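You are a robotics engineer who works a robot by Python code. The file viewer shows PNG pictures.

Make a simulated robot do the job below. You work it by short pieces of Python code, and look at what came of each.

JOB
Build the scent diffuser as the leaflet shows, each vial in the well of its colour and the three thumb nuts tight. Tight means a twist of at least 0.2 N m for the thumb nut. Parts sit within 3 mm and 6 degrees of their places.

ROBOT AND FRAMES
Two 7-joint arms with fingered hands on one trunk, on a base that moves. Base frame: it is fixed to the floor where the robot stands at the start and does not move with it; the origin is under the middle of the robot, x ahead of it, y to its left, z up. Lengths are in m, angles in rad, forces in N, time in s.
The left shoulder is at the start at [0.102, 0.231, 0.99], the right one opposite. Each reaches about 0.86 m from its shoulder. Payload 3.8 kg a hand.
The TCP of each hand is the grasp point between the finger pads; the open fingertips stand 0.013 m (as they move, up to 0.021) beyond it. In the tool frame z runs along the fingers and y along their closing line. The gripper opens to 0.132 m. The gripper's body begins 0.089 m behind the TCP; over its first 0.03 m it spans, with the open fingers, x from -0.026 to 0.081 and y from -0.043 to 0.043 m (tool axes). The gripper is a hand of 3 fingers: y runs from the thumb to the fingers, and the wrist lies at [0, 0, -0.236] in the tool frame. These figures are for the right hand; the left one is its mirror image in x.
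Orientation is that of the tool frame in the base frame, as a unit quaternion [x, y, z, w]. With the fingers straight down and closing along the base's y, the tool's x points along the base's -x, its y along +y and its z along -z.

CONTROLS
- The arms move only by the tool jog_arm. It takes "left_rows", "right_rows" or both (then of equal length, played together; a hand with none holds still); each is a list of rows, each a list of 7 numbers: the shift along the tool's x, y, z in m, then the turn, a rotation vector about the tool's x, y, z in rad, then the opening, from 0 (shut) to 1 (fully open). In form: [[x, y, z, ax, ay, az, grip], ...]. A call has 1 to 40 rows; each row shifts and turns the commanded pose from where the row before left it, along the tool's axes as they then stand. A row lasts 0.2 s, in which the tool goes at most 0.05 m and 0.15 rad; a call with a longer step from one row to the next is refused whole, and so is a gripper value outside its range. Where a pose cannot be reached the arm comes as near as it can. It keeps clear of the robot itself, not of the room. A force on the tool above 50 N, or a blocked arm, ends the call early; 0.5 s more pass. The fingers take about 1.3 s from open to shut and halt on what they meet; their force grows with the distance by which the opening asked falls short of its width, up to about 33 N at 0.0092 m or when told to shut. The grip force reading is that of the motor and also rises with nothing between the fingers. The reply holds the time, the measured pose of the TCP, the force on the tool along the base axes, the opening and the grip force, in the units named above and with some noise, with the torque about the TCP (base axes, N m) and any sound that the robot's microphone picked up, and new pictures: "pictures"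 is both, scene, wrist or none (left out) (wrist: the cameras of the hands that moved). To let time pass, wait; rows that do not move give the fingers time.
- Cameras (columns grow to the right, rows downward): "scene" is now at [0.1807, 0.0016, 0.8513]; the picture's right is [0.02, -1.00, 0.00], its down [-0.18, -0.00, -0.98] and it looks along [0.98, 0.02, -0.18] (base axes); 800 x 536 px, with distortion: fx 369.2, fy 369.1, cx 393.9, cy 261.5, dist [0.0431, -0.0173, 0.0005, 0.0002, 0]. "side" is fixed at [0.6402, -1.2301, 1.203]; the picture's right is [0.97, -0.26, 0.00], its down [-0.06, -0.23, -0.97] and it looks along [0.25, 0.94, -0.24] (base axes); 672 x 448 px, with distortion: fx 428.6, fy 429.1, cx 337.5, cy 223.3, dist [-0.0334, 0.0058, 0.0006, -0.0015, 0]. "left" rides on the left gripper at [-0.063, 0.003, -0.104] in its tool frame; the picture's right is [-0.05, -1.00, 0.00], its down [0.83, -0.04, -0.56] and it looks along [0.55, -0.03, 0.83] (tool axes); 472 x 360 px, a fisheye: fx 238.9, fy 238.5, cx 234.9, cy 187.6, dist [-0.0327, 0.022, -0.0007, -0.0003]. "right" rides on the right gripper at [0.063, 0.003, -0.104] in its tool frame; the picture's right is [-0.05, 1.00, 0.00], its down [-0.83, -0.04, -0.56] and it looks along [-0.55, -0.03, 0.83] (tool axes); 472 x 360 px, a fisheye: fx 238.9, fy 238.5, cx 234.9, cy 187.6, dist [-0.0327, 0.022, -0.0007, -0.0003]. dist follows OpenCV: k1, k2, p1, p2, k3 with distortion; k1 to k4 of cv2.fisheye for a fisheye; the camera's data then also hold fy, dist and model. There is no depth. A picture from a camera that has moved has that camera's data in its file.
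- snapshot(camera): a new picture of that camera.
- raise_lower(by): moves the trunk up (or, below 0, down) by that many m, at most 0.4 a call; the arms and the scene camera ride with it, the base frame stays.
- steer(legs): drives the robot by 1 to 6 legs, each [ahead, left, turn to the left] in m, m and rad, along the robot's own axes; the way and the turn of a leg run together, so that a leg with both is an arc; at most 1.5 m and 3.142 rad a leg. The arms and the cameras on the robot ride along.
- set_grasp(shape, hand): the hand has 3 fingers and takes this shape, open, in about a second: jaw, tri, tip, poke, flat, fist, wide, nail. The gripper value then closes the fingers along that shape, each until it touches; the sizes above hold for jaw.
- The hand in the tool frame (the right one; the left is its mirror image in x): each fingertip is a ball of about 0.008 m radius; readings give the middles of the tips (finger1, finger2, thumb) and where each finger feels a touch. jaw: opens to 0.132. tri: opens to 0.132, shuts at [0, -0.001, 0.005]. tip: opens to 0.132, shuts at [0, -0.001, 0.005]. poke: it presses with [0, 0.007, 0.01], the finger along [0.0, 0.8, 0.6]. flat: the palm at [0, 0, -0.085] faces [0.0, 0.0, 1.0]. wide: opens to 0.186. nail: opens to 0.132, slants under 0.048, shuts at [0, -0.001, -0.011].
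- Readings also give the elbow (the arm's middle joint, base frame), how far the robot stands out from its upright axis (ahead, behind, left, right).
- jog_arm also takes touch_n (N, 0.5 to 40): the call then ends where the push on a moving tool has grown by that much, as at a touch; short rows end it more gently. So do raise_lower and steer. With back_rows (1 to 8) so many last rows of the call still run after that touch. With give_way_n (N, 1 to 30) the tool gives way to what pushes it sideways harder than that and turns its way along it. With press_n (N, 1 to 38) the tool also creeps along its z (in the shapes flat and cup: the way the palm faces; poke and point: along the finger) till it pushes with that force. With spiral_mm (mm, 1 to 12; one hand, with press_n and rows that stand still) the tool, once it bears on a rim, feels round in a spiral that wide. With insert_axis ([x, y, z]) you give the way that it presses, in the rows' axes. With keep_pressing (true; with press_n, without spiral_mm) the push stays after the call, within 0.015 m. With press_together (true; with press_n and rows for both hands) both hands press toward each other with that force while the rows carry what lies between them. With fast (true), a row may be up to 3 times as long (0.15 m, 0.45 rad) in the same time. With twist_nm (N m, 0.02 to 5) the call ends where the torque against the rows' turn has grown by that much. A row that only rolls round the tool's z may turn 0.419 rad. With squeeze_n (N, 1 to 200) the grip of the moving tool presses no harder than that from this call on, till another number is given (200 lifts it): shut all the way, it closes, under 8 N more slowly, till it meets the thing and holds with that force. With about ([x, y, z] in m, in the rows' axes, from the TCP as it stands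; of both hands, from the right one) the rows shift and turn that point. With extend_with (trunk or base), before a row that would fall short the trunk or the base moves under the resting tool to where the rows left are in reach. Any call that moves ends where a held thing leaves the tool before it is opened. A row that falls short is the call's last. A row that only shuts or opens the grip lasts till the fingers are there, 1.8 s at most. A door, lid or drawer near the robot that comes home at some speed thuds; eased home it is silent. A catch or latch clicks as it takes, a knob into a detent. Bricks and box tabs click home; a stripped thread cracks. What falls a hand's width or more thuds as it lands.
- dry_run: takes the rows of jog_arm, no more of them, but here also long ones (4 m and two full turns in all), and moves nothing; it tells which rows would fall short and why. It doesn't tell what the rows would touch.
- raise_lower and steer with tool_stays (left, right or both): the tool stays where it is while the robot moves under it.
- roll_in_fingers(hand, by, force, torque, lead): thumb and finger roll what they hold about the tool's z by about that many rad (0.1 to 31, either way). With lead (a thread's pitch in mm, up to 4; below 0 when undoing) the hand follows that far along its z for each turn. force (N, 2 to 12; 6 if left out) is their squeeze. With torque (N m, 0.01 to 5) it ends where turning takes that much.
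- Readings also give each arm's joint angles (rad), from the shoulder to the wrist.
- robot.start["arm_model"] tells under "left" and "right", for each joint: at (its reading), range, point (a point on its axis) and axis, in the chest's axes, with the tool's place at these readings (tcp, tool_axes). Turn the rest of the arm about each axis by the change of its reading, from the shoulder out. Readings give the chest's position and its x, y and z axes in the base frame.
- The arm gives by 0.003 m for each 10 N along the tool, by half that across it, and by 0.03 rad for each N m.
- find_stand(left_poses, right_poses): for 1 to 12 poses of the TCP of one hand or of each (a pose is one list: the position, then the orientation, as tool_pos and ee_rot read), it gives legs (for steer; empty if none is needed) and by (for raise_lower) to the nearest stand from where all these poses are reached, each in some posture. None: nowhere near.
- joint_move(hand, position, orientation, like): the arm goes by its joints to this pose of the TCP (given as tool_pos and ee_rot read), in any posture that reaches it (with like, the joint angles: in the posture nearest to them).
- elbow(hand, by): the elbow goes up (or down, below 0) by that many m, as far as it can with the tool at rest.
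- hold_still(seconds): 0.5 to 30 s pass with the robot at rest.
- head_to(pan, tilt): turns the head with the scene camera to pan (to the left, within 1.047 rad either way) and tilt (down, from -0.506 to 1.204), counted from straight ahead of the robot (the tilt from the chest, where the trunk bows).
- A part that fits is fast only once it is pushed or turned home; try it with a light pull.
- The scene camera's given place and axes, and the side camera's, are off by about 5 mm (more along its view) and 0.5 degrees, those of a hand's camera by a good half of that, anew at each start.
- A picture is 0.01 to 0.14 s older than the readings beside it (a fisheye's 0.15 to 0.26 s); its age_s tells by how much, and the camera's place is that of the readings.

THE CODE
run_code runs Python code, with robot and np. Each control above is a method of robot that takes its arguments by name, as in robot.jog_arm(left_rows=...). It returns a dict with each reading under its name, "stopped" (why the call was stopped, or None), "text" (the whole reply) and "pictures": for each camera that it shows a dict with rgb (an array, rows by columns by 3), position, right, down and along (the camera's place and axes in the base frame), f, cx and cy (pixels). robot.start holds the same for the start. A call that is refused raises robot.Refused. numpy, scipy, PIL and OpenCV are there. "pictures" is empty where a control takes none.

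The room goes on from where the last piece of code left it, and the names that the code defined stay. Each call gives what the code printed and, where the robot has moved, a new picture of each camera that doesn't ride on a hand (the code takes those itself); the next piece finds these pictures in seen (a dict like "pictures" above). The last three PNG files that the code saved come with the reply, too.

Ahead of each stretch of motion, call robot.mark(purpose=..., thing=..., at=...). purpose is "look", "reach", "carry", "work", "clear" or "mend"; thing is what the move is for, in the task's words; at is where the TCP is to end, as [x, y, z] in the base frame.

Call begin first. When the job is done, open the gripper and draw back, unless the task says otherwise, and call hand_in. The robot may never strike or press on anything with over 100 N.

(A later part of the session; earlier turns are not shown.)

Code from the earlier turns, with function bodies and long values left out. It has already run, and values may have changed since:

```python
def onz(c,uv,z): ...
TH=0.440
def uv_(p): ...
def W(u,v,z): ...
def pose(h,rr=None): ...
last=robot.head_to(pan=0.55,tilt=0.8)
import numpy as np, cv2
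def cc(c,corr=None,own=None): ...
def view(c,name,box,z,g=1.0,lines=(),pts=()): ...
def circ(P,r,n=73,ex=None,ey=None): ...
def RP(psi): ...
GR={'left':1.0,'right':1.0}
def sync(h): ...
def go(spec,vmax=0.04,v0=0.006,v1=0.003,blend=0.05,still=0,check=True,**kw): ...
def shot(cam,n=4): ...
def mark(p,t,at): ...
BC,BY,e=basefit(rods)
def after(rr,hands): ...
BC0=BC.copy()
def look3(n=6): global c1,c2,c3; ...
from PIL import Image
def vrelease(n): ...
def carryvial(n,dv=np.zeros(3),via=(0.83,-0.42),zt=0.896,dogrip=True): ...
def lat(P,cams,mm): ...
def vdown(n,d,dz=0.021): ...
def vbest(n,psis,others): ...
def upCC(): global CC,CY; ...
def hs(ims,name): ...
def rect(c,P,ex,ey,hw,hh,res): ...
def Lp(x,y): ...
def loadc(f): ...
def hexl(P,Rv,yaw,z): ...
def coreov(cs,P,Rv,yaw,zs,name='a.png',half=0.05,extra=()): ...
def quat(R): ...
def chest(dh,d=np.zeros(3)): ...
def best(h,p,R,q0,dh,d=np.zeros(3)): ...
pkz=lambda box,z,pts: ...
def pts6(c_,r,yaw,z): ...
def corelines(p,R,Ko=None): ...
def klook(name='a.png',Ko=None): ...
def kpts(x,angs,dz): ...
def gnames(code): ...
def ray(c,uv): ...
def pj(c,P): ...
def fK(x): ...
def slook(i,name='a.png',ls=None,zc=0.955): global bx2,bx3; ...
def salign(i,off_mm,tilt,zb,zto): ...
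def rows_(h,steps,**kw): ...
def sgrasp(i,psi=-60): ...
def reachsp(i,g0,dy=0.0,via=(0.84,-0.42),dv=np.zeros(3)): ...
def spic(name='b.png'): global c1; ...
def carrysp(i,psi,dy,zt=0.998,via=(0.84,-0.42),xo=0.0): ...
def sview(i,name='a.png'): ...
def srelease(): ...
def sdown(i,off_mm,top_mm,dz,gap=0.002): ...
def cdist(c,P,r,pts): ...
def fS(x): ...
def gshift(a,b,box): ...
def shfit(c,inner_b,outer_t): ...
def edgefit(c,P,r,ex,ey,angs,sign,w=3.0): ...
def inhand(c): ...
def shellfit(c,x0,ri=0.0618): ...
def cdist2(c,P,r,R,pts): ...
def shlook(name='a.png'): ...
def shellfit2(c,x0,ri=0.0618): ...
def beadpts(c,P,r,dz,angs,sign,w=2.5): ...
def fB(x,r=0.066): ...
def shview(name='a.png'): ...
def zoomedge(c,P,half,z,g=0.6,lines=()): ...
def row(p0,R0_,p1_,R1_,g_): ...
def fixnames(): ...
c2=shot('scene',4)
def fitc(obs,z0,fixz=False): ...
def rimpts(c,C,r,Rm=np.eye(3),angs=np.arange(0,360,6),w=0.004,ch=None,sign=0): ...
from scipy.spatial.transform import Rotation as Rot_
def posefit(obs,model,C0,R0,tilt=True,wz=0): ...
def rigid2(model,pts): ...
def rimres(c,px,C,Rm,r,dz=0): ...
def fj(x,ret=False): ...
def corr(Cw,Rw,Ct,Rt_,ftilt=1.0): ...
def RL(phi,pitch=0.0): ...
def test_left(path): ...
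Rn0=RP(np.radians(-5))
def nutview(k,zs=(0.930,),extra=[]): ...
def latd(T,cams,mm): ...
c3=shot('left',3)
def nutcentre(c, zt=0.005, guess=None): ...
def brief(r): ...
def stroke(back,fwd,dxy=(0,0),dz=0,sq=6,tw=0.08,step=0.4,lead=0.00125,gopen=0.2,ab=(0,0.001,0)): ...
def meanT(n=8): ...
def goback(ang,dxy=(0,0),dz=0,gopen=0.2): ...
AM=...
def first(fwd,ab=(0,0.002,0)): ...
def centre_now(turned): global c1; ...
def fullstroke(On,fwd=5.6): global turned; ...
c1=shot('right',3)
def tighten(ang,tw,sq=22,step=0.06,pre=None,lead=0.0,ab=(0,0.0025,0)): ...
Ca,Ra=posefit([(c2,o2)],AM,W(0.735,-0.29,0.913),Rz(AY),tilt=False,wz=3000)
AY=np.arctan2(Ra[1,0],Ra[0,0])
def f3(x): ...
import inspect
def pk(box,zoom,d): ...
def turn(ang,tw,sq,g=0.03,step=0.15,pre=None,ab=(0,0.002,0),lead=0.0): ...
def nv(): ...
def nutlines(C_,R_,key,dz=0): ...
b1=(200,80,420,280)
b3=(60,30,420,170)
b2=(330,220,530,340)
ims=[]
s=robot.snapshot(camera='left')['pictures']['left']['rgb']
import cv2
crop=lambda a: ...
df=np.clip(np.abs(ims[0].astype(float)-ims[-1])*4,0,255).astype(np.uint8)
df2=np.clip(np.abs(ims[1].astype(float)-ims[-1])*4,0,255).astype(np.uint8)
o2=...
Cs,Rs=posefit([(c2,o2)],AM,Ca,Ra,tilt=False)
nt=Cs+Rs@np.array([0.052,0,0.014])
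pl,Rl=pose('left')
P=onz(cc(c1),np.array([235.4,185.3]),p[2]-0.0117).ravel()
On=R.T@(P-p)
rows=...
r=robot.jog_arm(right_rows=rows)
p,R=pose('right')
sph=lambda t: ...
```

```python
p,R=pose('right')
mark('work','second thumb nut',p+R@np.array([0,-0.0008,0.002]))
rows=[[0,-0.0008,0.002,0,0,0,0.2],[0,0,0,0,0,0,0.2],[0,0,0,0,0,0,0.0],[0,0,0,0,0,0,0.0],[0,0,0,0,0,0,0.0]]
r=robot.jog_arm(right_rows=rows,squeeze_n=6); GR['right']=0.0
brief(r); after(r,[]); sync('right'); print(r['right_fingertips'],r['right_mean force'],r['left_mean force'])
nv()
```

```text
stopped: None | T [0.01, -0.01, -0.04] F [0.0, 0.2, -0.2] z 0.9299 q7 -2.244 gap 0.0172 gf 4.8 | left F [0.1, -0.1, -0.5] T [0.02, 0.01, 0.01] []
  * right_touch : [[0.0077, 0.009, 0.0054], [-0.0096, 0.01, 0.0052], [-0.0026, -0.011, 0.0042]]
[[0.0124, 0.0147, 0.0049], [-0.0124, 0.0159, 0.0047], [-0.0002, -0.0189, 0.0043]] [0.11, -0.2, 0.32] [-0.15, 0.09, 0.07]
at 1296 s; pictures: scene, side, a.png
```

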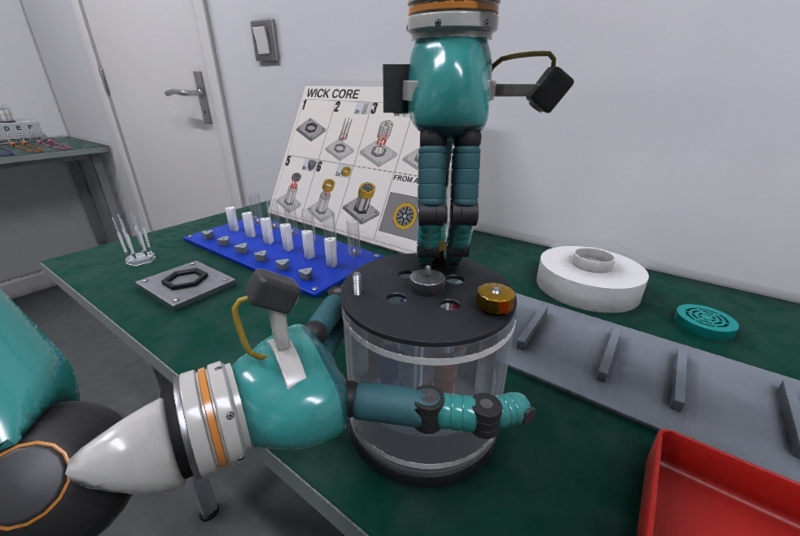

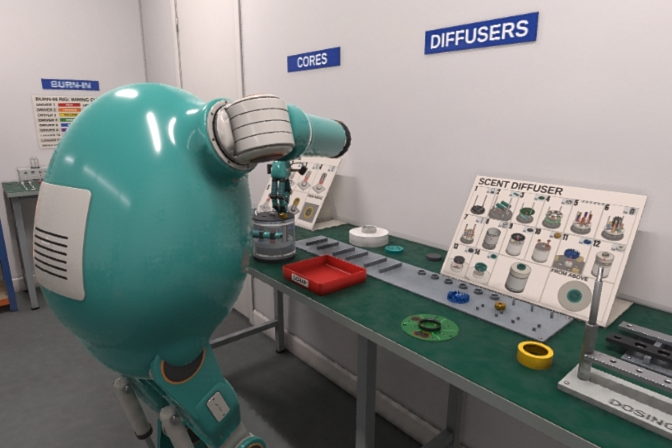

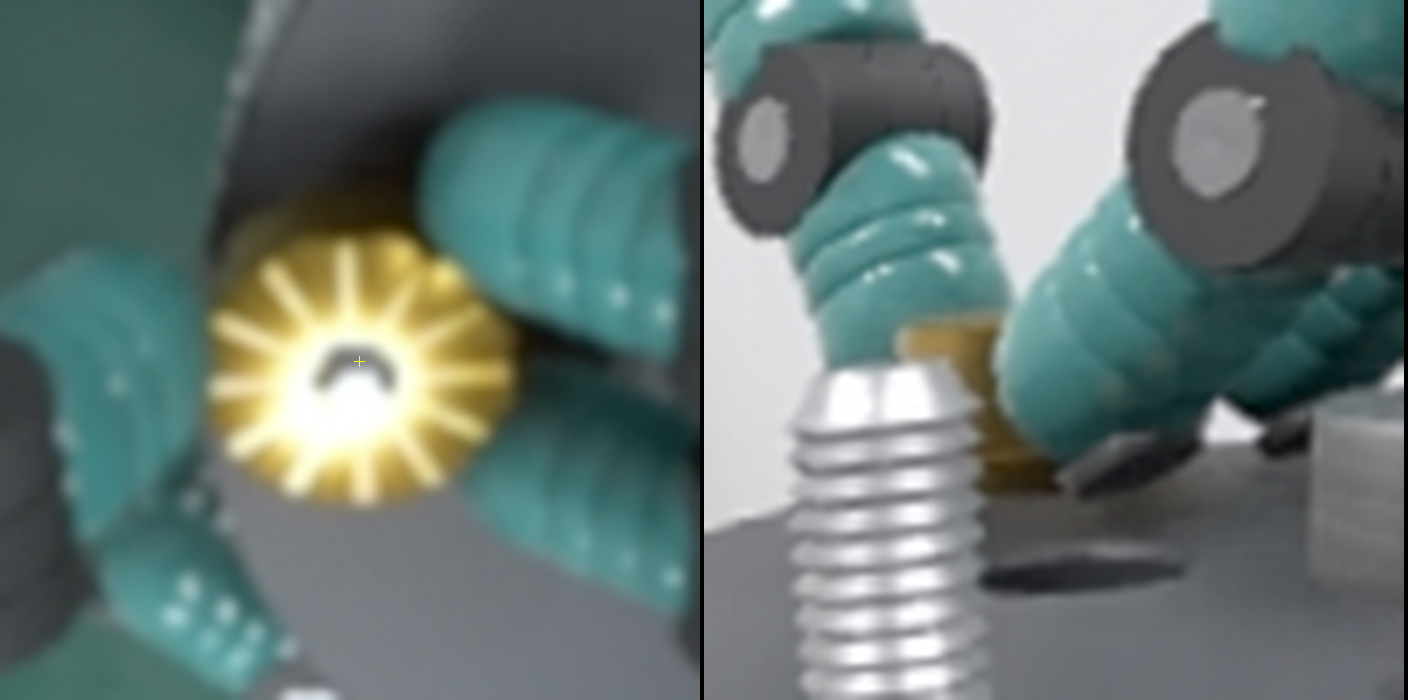

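```python
mark('work','second thumb nut',pose('right')[0])
r=turn(2.0,0.12,10,g=0.0,step=0.25,ab=(-0.0008,0.0012,0))
nv()
```

```text
stopped: stopped in row 6 (right hand): the torque grew by the amount asked; the commanded pose is now the measured one | T [-0.01, 0.01, 0.03] F [-0.5, -5.0, 0.2] z 0.9312 q7 -1.026 gap 0.0141 gf 10.2 | left F [0.0, -0.4, 0.5] T [0.03, 0.0, 0.01] []
STOPPED: stopped in row 6 (right hand): the torque grew by the amount asked; the commanded pose is now the measured one
  * right_touch : [[0.0067, 0.0065, 0.0043], [-0.0094, 0.0106, 0.0058], [-0.0018, -0.0113, 0.0029]]
  * stopped in row 6 (right hand) : the torque grew by the amount asked; the commanded pose is now the measured one
turned 1.218 tips [[0.0118, 0.0083, 0.0044], [-0.0119, 0.0158, 0.0062], [0.0, -0.0165, 0.0033]]
at 1298 s; pictures: scene, side, a.png
```

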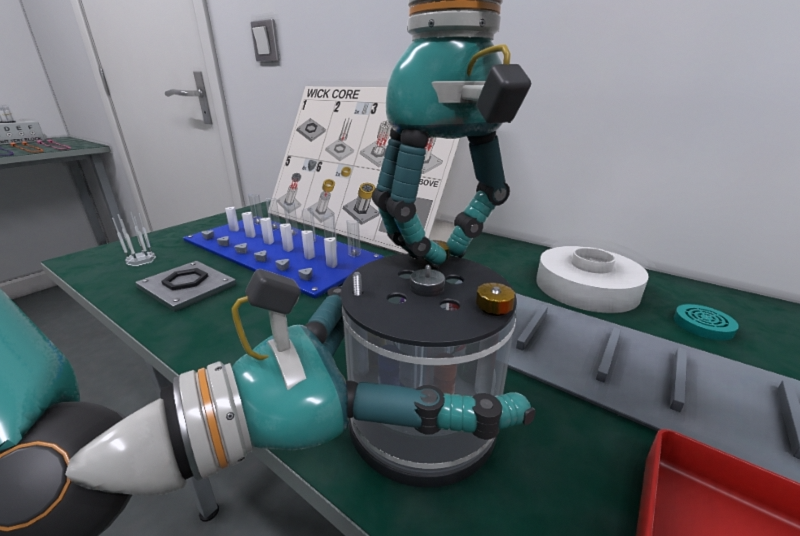

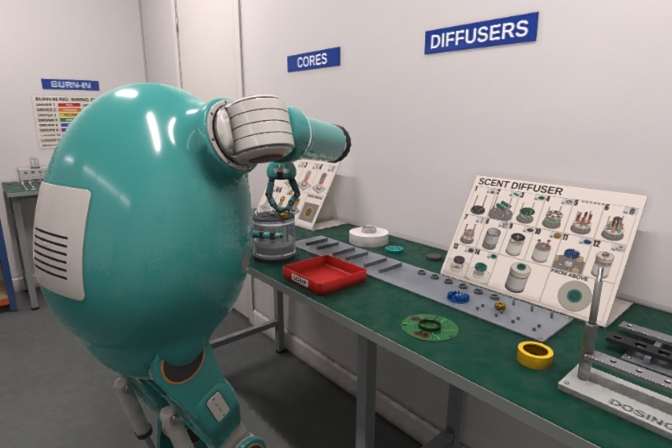

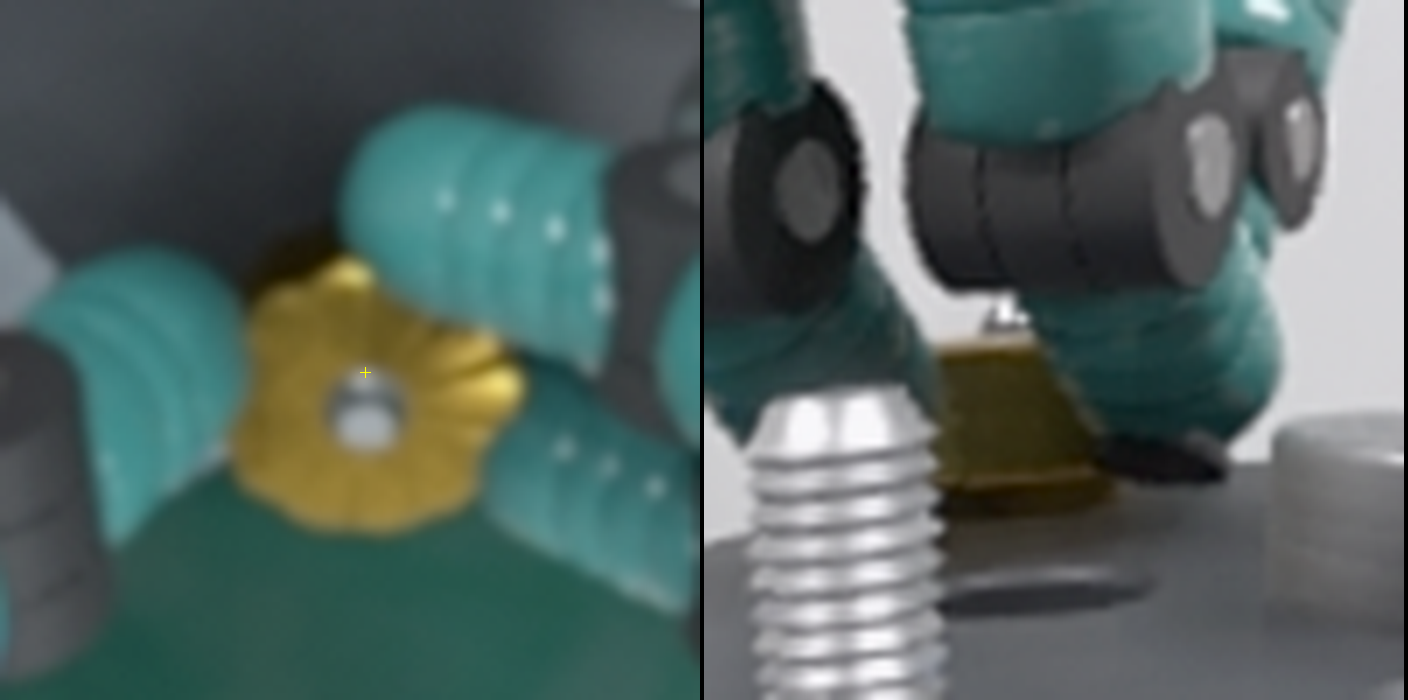

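```python
def nutpx():
    p,R=pose('right')
    On,px,s_=nutcentre(c1,0.002,guess=p+R@np.array([-0.003,0.001,0.002]))
    return px
mark('work','second thumb nut',pose('right')[0])
rows=[[0.001,0,0.0008,0,0,0,0]]+[[0,0,0,0,0,0.1,0]]*8
q0=last['right_joint angles'][6]
r=robot.jog_arm(right_rows=rows,squeeze_n=18,about=[-0.003,0.0005,0],twist_nm=0.24)
brief(r); after(r,[]); sync('right'); print('turned',last['right_joint angles'][6]-q0,r['right_fingertips'])
nv()
view(c2,'b.png',b2,8,0.7,lines=nutlines(Cs,Rs,'C'))
```

```text
stopped: None | T [0.05, 0.04, 0.28] F [-4.3, -1.2, 1.8] z 0.9293 q7 -0.237 gap 0.0126 gf 17.9 | left F [-0.8, 0.1, -1.2] T [0.01, 0.0, 0.02] []
  * right_touch : [[0.0065, 0.0068, 0.0045], [-0.0117, 0.0118, 0.0049], [-0.0013, -0.01, 0.0031]]
turned 0.789 [[0.0116, 0.0063, 0.0039], [-0.0117, 0.0169, 0.0055], [0.0001, -0.0159, 0.0032]]
at 1302 s; pictures: scene, side, a.png, b.png
```

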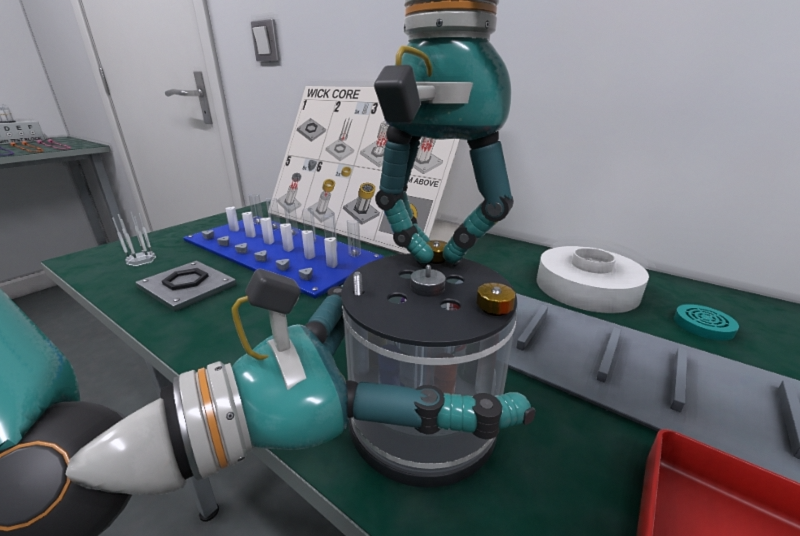

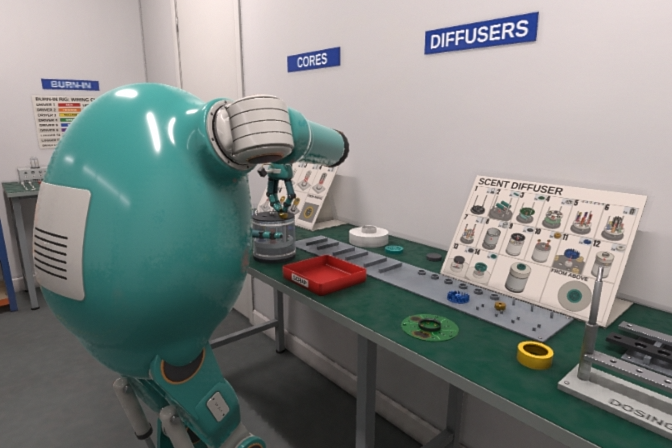

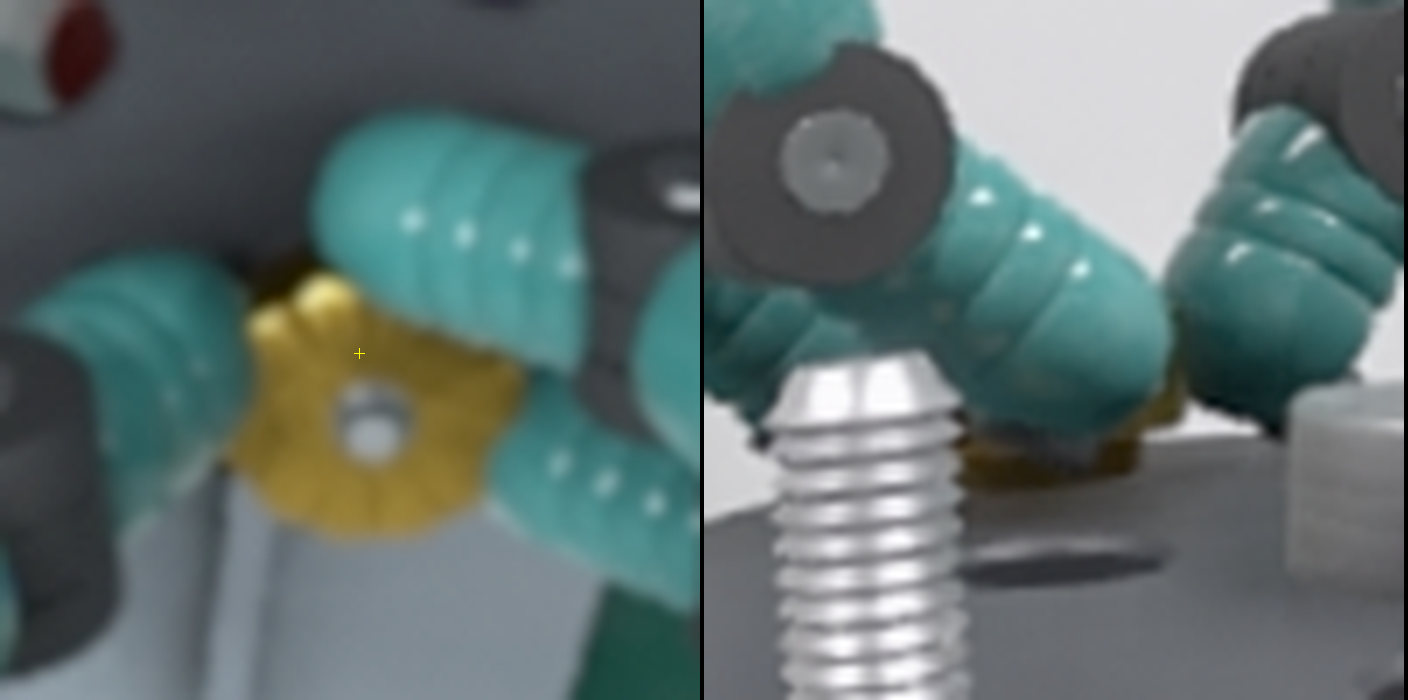

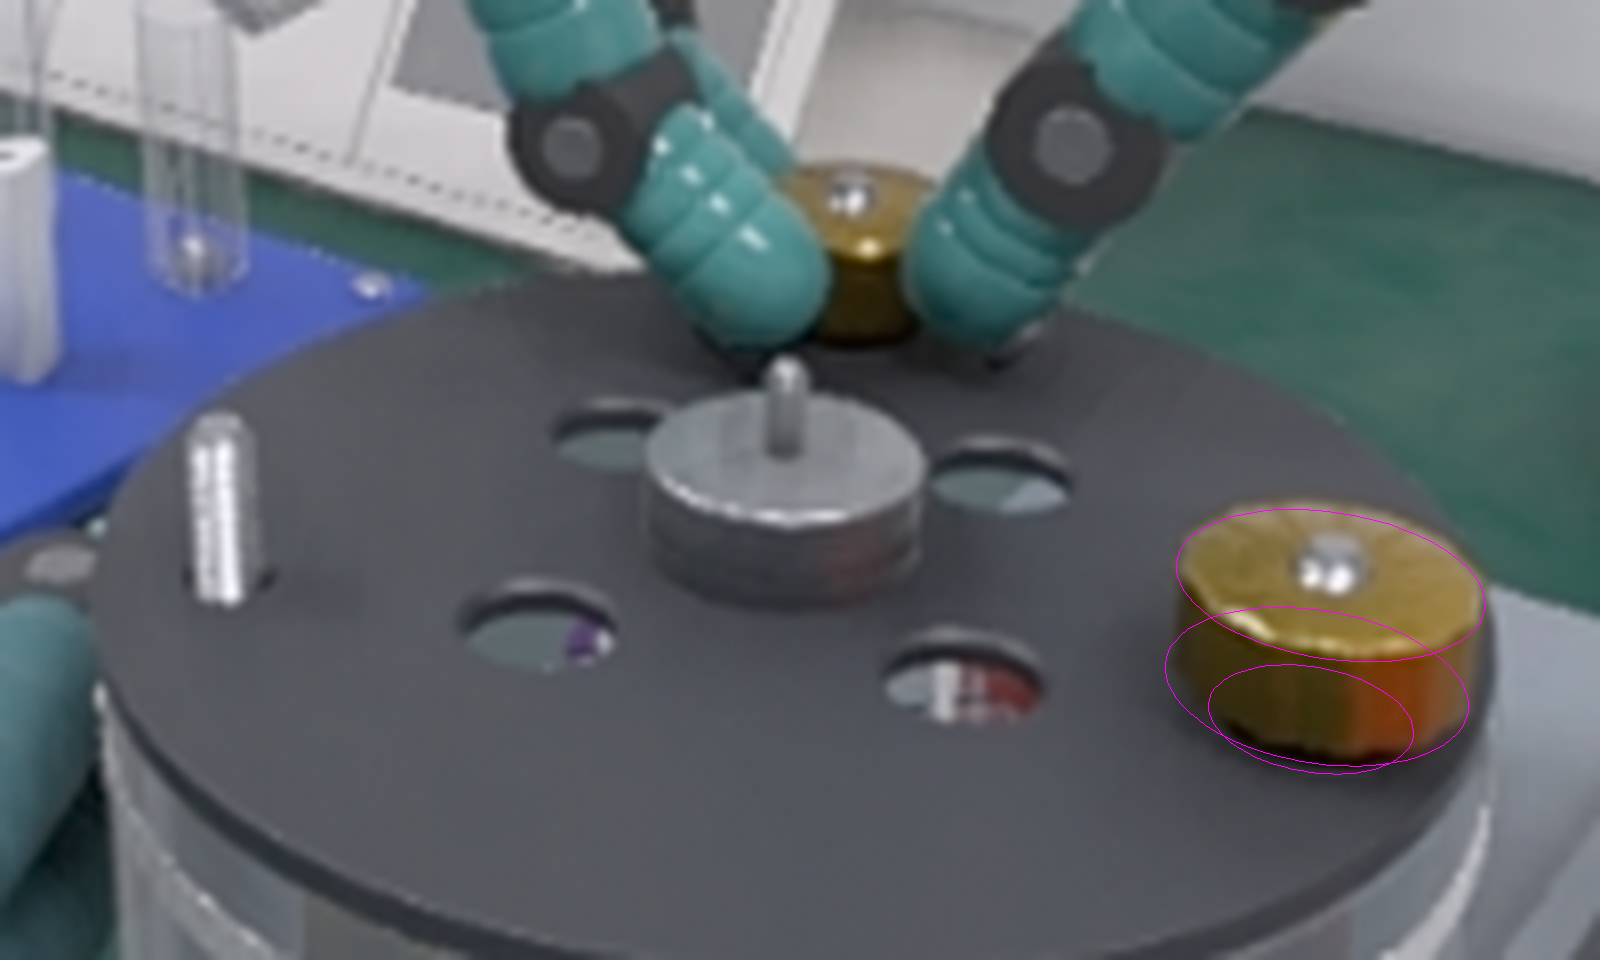

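```python
T=[];F=[]
for i in range(3):
    r=robot.hold_still(seconds=0.5); T.append(r['right_wrist_torque']);F.append(r['right_mean force'])
after(r,[])
print(np.array(T),np.mean(F,0).round(2),r.get('right_touch'))
```

```text
* right_touch : [[0.0064, 0.005, 0.0044], [-0.0111, 0.0115, 0.0049], [-0.0011, -0.0102, 0.0034]]
[[-0.01  0.07  0.25]
 [-0.01  0.04  0.28]
 [ 0.01  0.05  0.27]] [-3.53 -0.34  1.86] [[0.0064, 0.005, 0.0044], [-0.0111, 0.0115, 0.0049], [-0.0011, -0.0102, 0.0034]]
at 1304 s; pictures: scene, side
```

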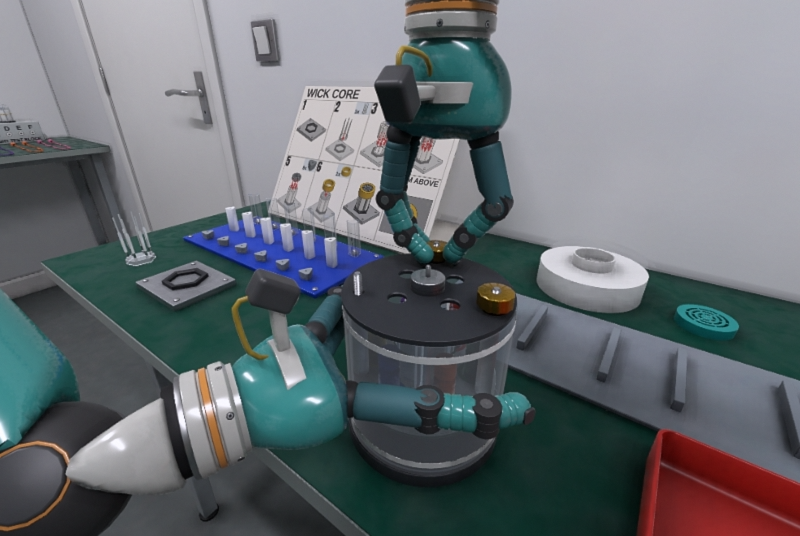

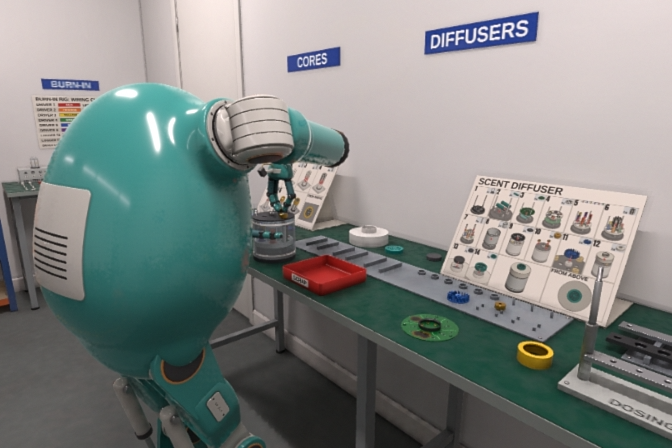

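```python
mark('work','second thumb nut',pose('right')[0])
r=robot.jog_arm(right_rows=[[0,0,-0.0002,0,0,0.06,0]]*2+[[0,0,0,0,0,0,0]],squeeze_n=18,about=[-0.003,0.0005,0])
brief(r); after(r,[]); sync('right')
p,R=pose('right')
mark('clear','second thumb nut',p+[0,0,0.05])
r=robot.jog_arm(right_rows=[[0,0,0,0,0,0,0.21],[0,0,-0.006,0,0,0,0.21],[0,0,-0.018,0,0,0,0.23],[0,0,-0.026,0,0,0,0.3]])
GR['right']=0.3
brief(r); after(r,[]); sync('right')
look3()
view(c3,'b.png',b3,5,0.7)
view(c2,'c.png',b2,8,0.7,lines=nutlines(Cs,Rs,'C')+nutlines(Cs,Rs,'B'))
```

```text
stopped: None | T [0.02, 0.08, 0.27] F [-3.1, -0.3, -0.3] z 0.9296 q7 -0.124 gap 0.0124 gf 17.4 | left F [-0.8, -0.3, 0.7] T [0.0, -0.01, 0.01] []
  * right_touch : [[0.0053, 0.0066, 0.003], [-0.0112, 0.0119, 0.0049], [-0.0012, -0.0102, 0.0031]]
stopped: None | T [-0.02, 0.03, -0.01] F [-0.4, 0.0, -0.3] z 0.978 q7 -0.115 gap 0.0409 gf 0.0 | left F [0.5, 0.7, 0.0] T [0.01, 0.02, 0.02] []
at 1306 s; pictures: scene, side, b.png, c.png
```

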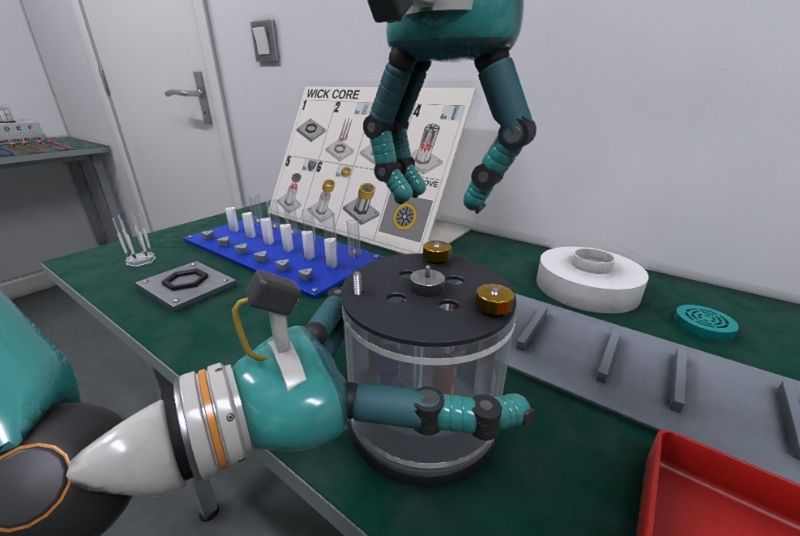

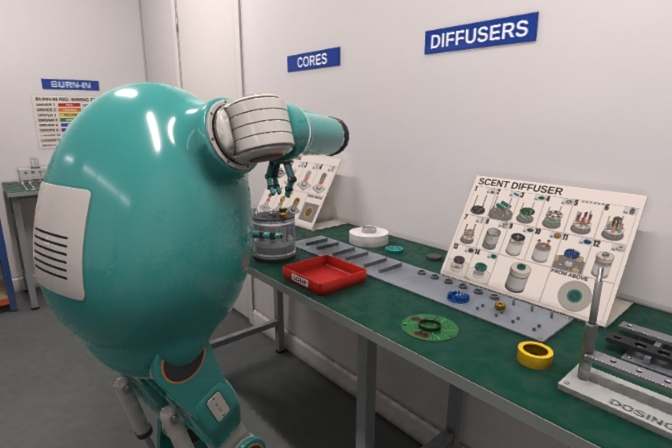

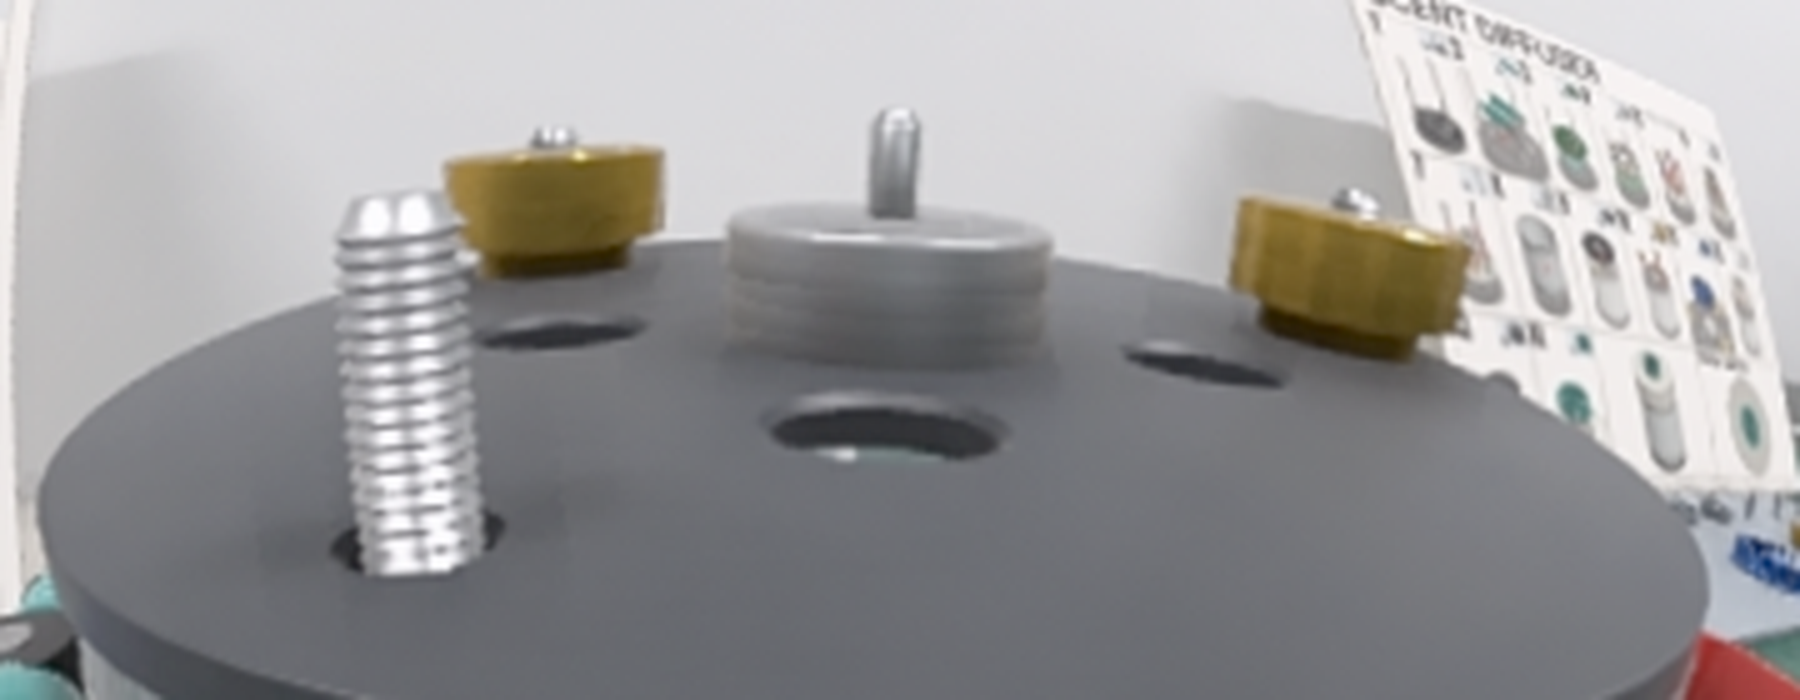

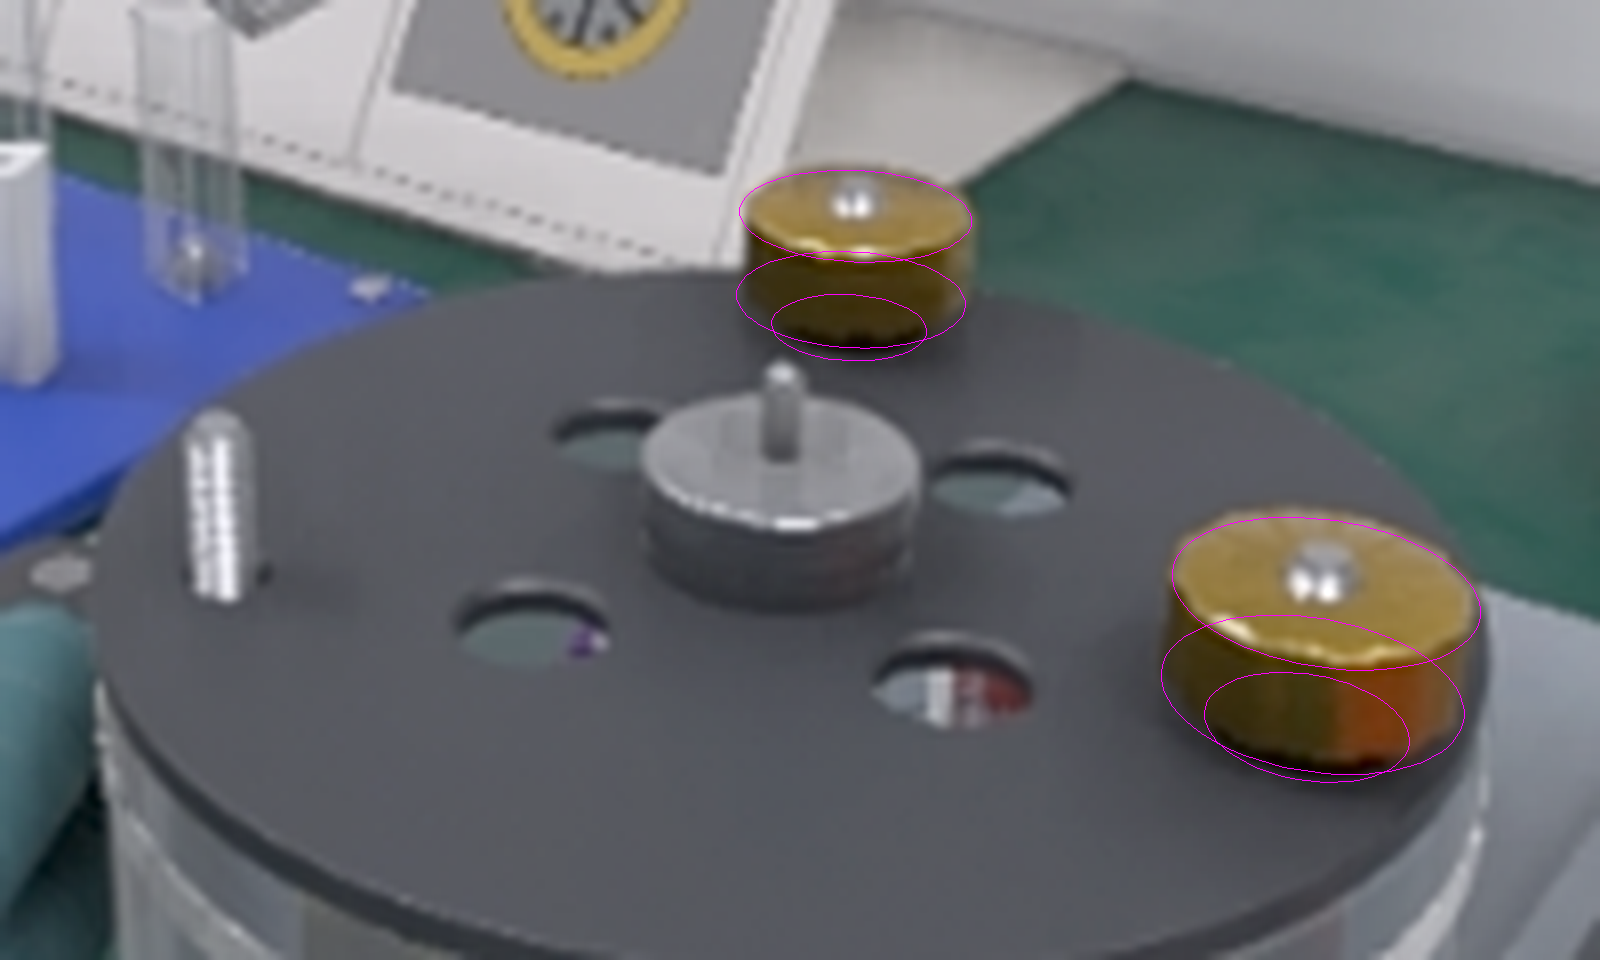

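```python
pl,Rl=pose('left'); sync('left')
ctr=np.array([0,0.002,-0.008])
n=7; dW=W(0.003,0.035,0)-W(0,0,0); ang=np.radians(-13)
rowsL=[]; Rc=Rl.copy()
w=np.array([0.6,1,1.1,1.2,1.2,1.1,0.8]); w=w/w.sum()
for i in range(n):
    rv=Rc.T@np.array([0,0,ang*w[i]])
    rowsL.append(list(map(float,Rc.T@(dW*w[i])))+list(map(float,rv))+[0.59])
    Rc=Rc@Rot_.from_rotvec(rv).as_matrix()
back=[[0,0,-0.02,0,0,0,0.88]]*5
d=robot.dry_run(left_rows=rowsL+back)
print(d['text'])
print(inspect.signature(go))
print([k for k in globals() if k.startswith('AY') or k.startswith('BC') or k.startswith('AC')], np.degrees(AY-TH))
```

```text
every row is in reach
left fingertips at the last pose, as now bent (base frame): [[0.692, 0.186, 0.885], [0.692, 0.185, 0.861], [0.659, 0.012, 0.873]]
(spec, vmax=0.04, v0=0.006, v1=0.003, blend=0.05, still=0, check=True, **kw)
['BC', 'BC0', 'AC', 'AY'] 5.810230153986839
at 1306 s; pictures: scene, side
```

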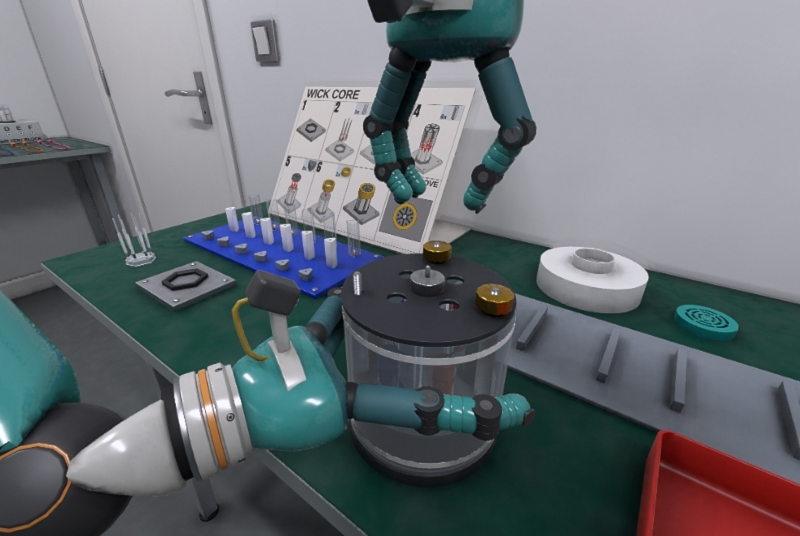

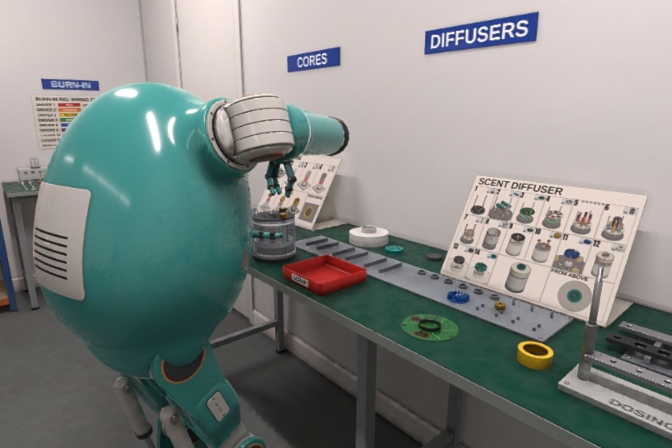

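```python
print('BC0',uv_(np.r_[BC0[:2],0]),'BC',uv_(np.r_[BC[:2],0]))
mark('mend','diffuser (slide it back toward its place)',pl+dW+[0,0,-0.024])
pre=[[0.012,0.001,-0.001,0,0,0,0.82],[0.012,0.001,-0.001,0,0,0,0.77],[0,0,0,0,0,0,0.59]]
r=robot.jog_arm(left_rows=pre+rowsL+[[0,0,0,0,0,0,0.59],[0,0,0,0,0,0,0.88]],squeeze_n=13,about=[0,0,-0.006])
GR['left']=0.88
after(r,[]); sync('left')
print(r['stopped'],uv_(pose('left')[0]),r['left_force'],r['left_finger_gap'],[l for l in r['text'].split('\n') if 'heard' in l])
look3()
view(c3,'b.png',(0,0,472,360),2.5,0.8)
b2=(290,210,490,330)
view(c2,'c.png',b2,8,0.7)
```

```text
BC0 [ 0.7344 -0.2309  0.    ] BC [ 0.7349 -0.2307  0.    ]
None [ 0.7364 -0.257   0.8483] [0.0, 0.4, 1.2] 0.1656 []
at 1310 s; pictures: scene, side, b.png, c.png
```

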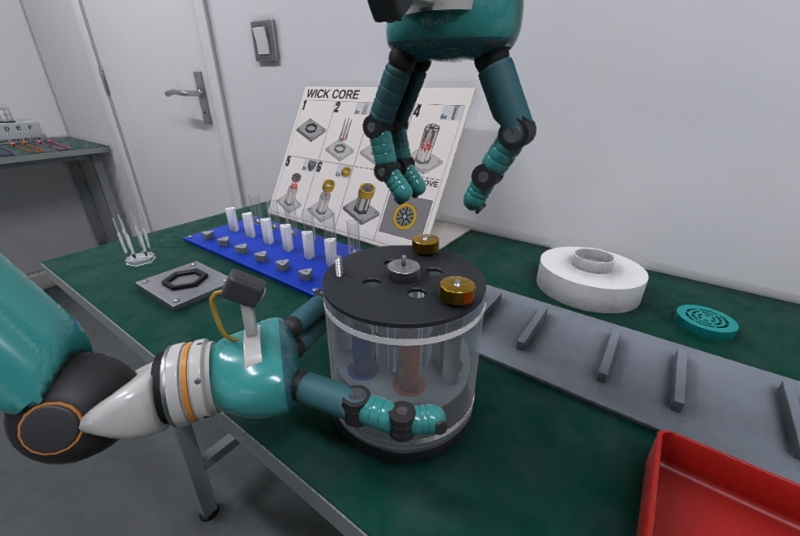

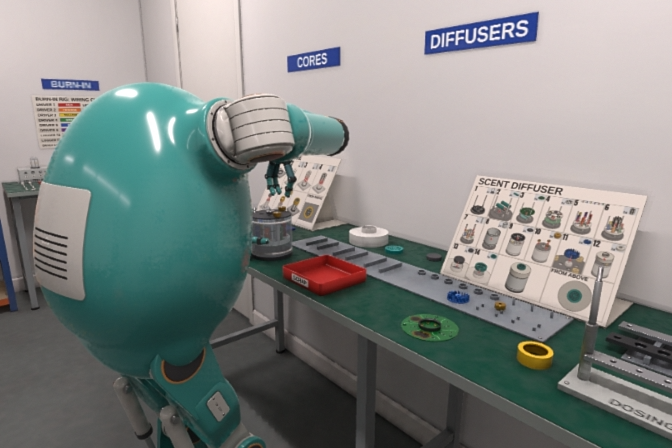

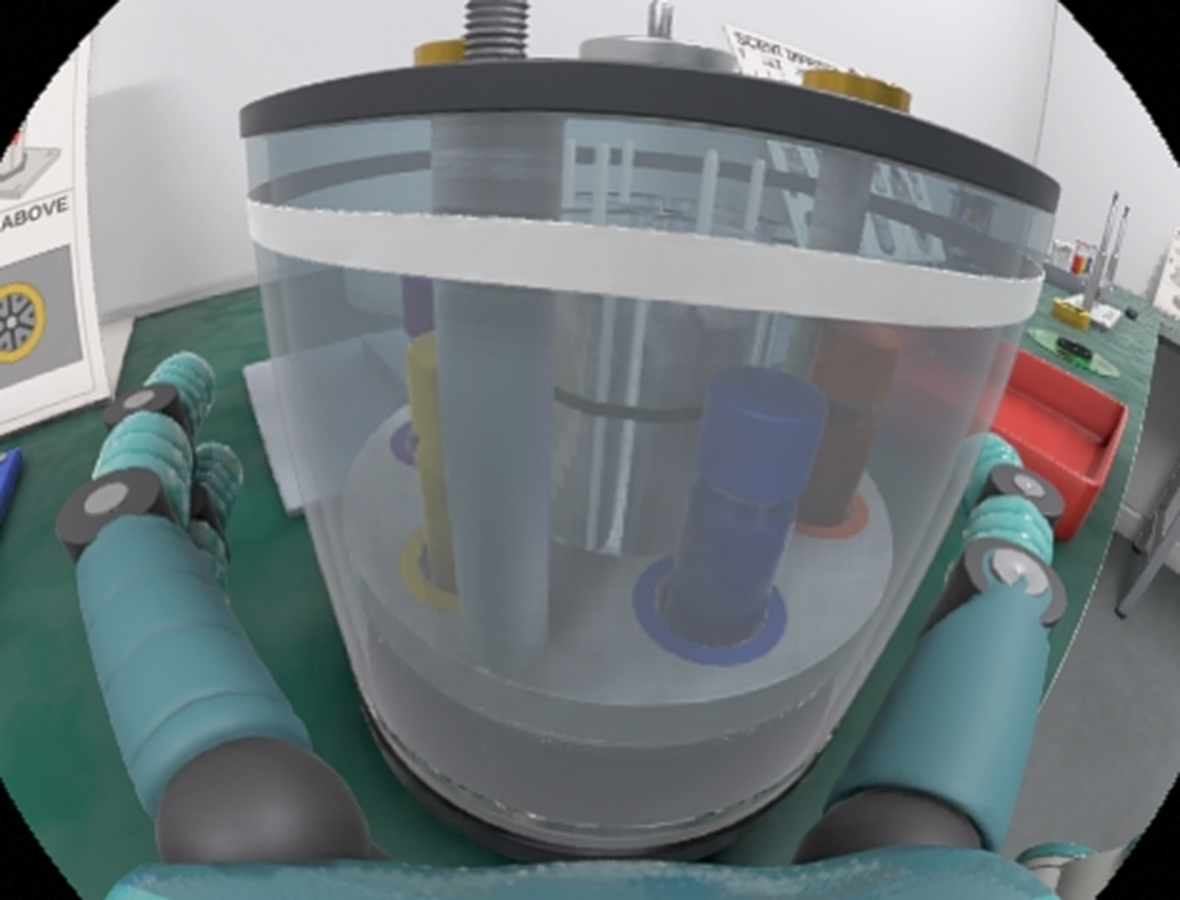

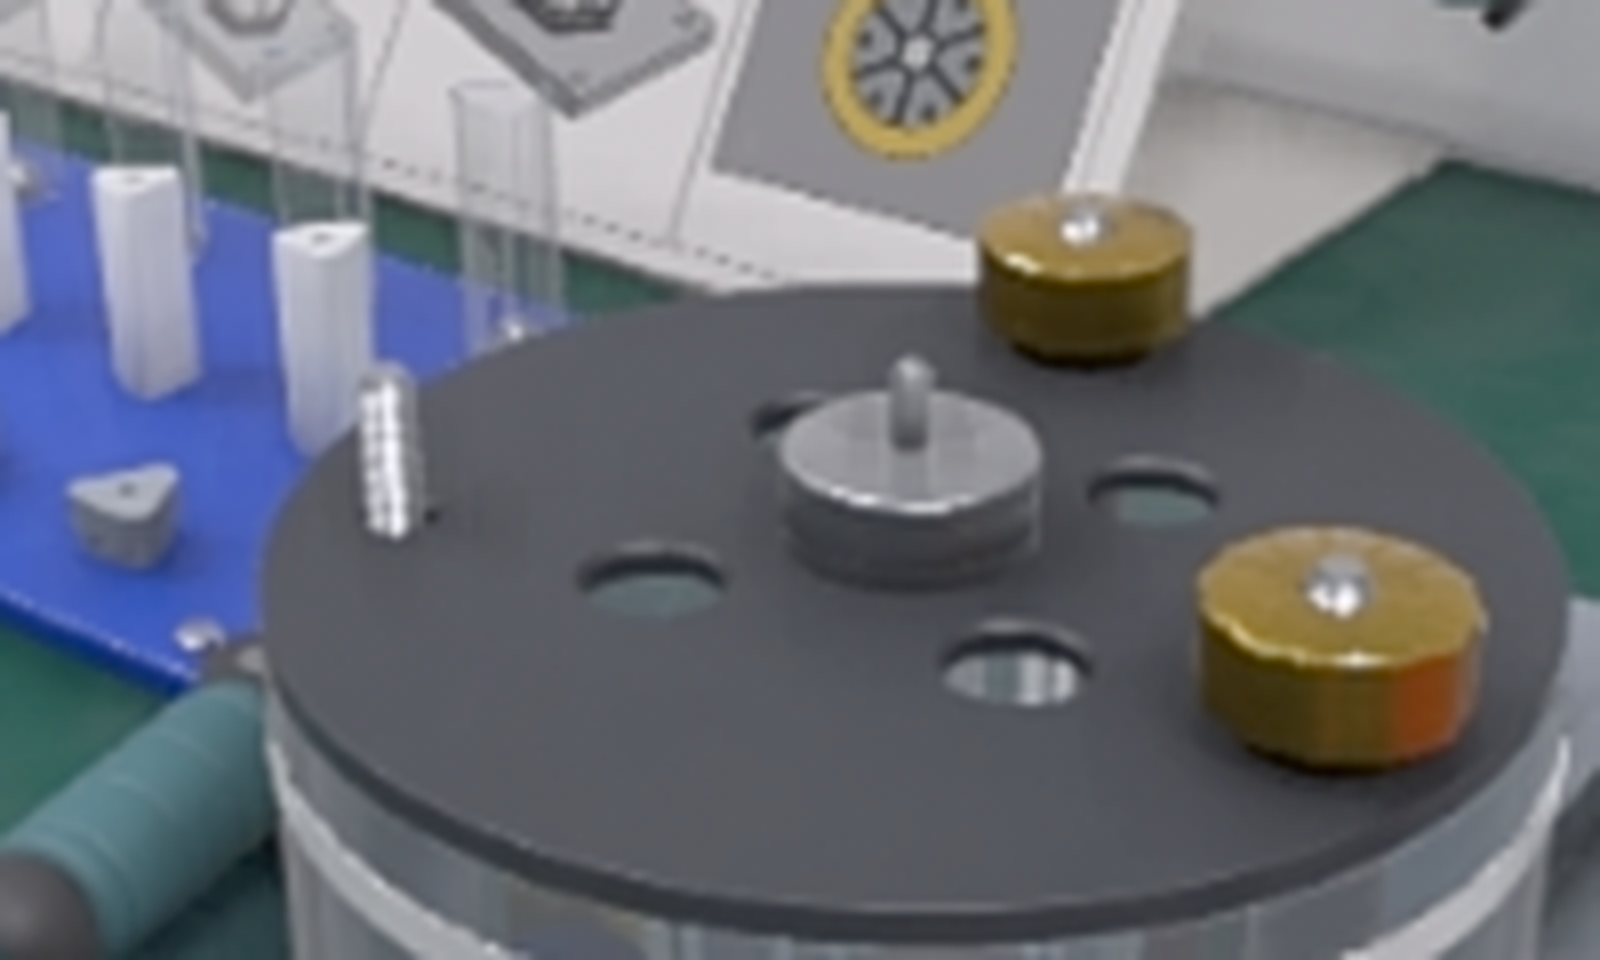

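```python
o2=pk(b2,8,{'A':(388,378),'B':(1086,208),'C':(1340,571),'s':(912,366),'m':(912,450),'v1':(652,578),'v4':(1017,662),'v3':(1153,490)})
Ca,Ra=posefit([(c2,o2)],AM,Cs,Rs,tilt=False,wz=3000)
Ca[2]=0.913
AC=Ca.copy(); AY=np.arctan2(Ra[1,0],Ra[0,0]); RT=[Ca+Ra@AM[n_] for n_ in 'ABC']
print('from start',np.linalg.norm(Ca[:2]-BC0[:2]).round(4),[uv_(t).round(4) for t in RT])
pl,Rl=pose('left')
N3=W(0.906,-0.947,0.7995)
print(np.degrees(np.arctan2(Rn0[1,1],Rn0[0,1])-TH), uv_(pose('right')[0]), last['right_joint angles'])
p,R=pose('right')
spec={'right':[(W(0.80,-0.40,0.985),RP(np.radians(5)),0.3),(W(0.885,-0.84,0.93),Rn0,0.3),(W(0.902,-0.94,0.865),Rn0,0.3)],
      'left':[(pl+Rl@np.array([0,0,-0.045])+[0,0,0.012],Rl,0.88),(pl+Rl@np.array([0,0,-0.085])+[0,0,0.027],Rl,0.88)]}
mark('reach','third thumb nut',W(0.902,-0.94,0.865))
r=go(spec,vmax=0.045,still=2)
c1=shot('right')
view(c1,'a.png',(0,0,472,360),3,0.8,lines=[circ(N3,0.0125)])
```

```text
C [ 0.7354 -0.2626  0.9128] rot deg (u,v,z) [ 0.    0.   12.23] res [ 0.1 -1.   0.5  0.   0.6 -0.9 -0.3 -0.3 -0.4 -0.2  0.1  0.8 -0.1  0.6 -0.5  0.7]
from start 0.0317 [array([ 0.7076, -0.2186,  0.93  ]), array([ 0.7862, -0.2516,  0.93  ]), array([ 0.7284, -0.3142,  0.93  ])]
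85.0 [ 0.774  -0.2719  0.9779] [1.693, 0.202, -1.007, 1.154, 1.358, -1.773, -0.113]
right uv [ 0.9002 -0.9416  0.8685] err mm [-1.8 -1.6  3.5] mrad [-2. -1.  1.] gap 0.0413 gf 0.0 F [-0.3 -0.7 -0.2] T [0.   0.   0.04] q [0.845, 1.607, -0.925, 1.4, 1.705, -1.276, -1.194]
left uv [ 0.6668 -0.2073  0.8764] err mm [-0.2  0.6  1.2] mrad [-1.  1.  1.] gap 0.1657 gf 0.0 F [-0.3 -0.5 -0.2] T [0.01 0.02 0.01] q [1.166, 1.33, -2.094, 1.984, 1.326, 1.072, 1.269]
at 1315 s; pictures: scene, side, a.png
```

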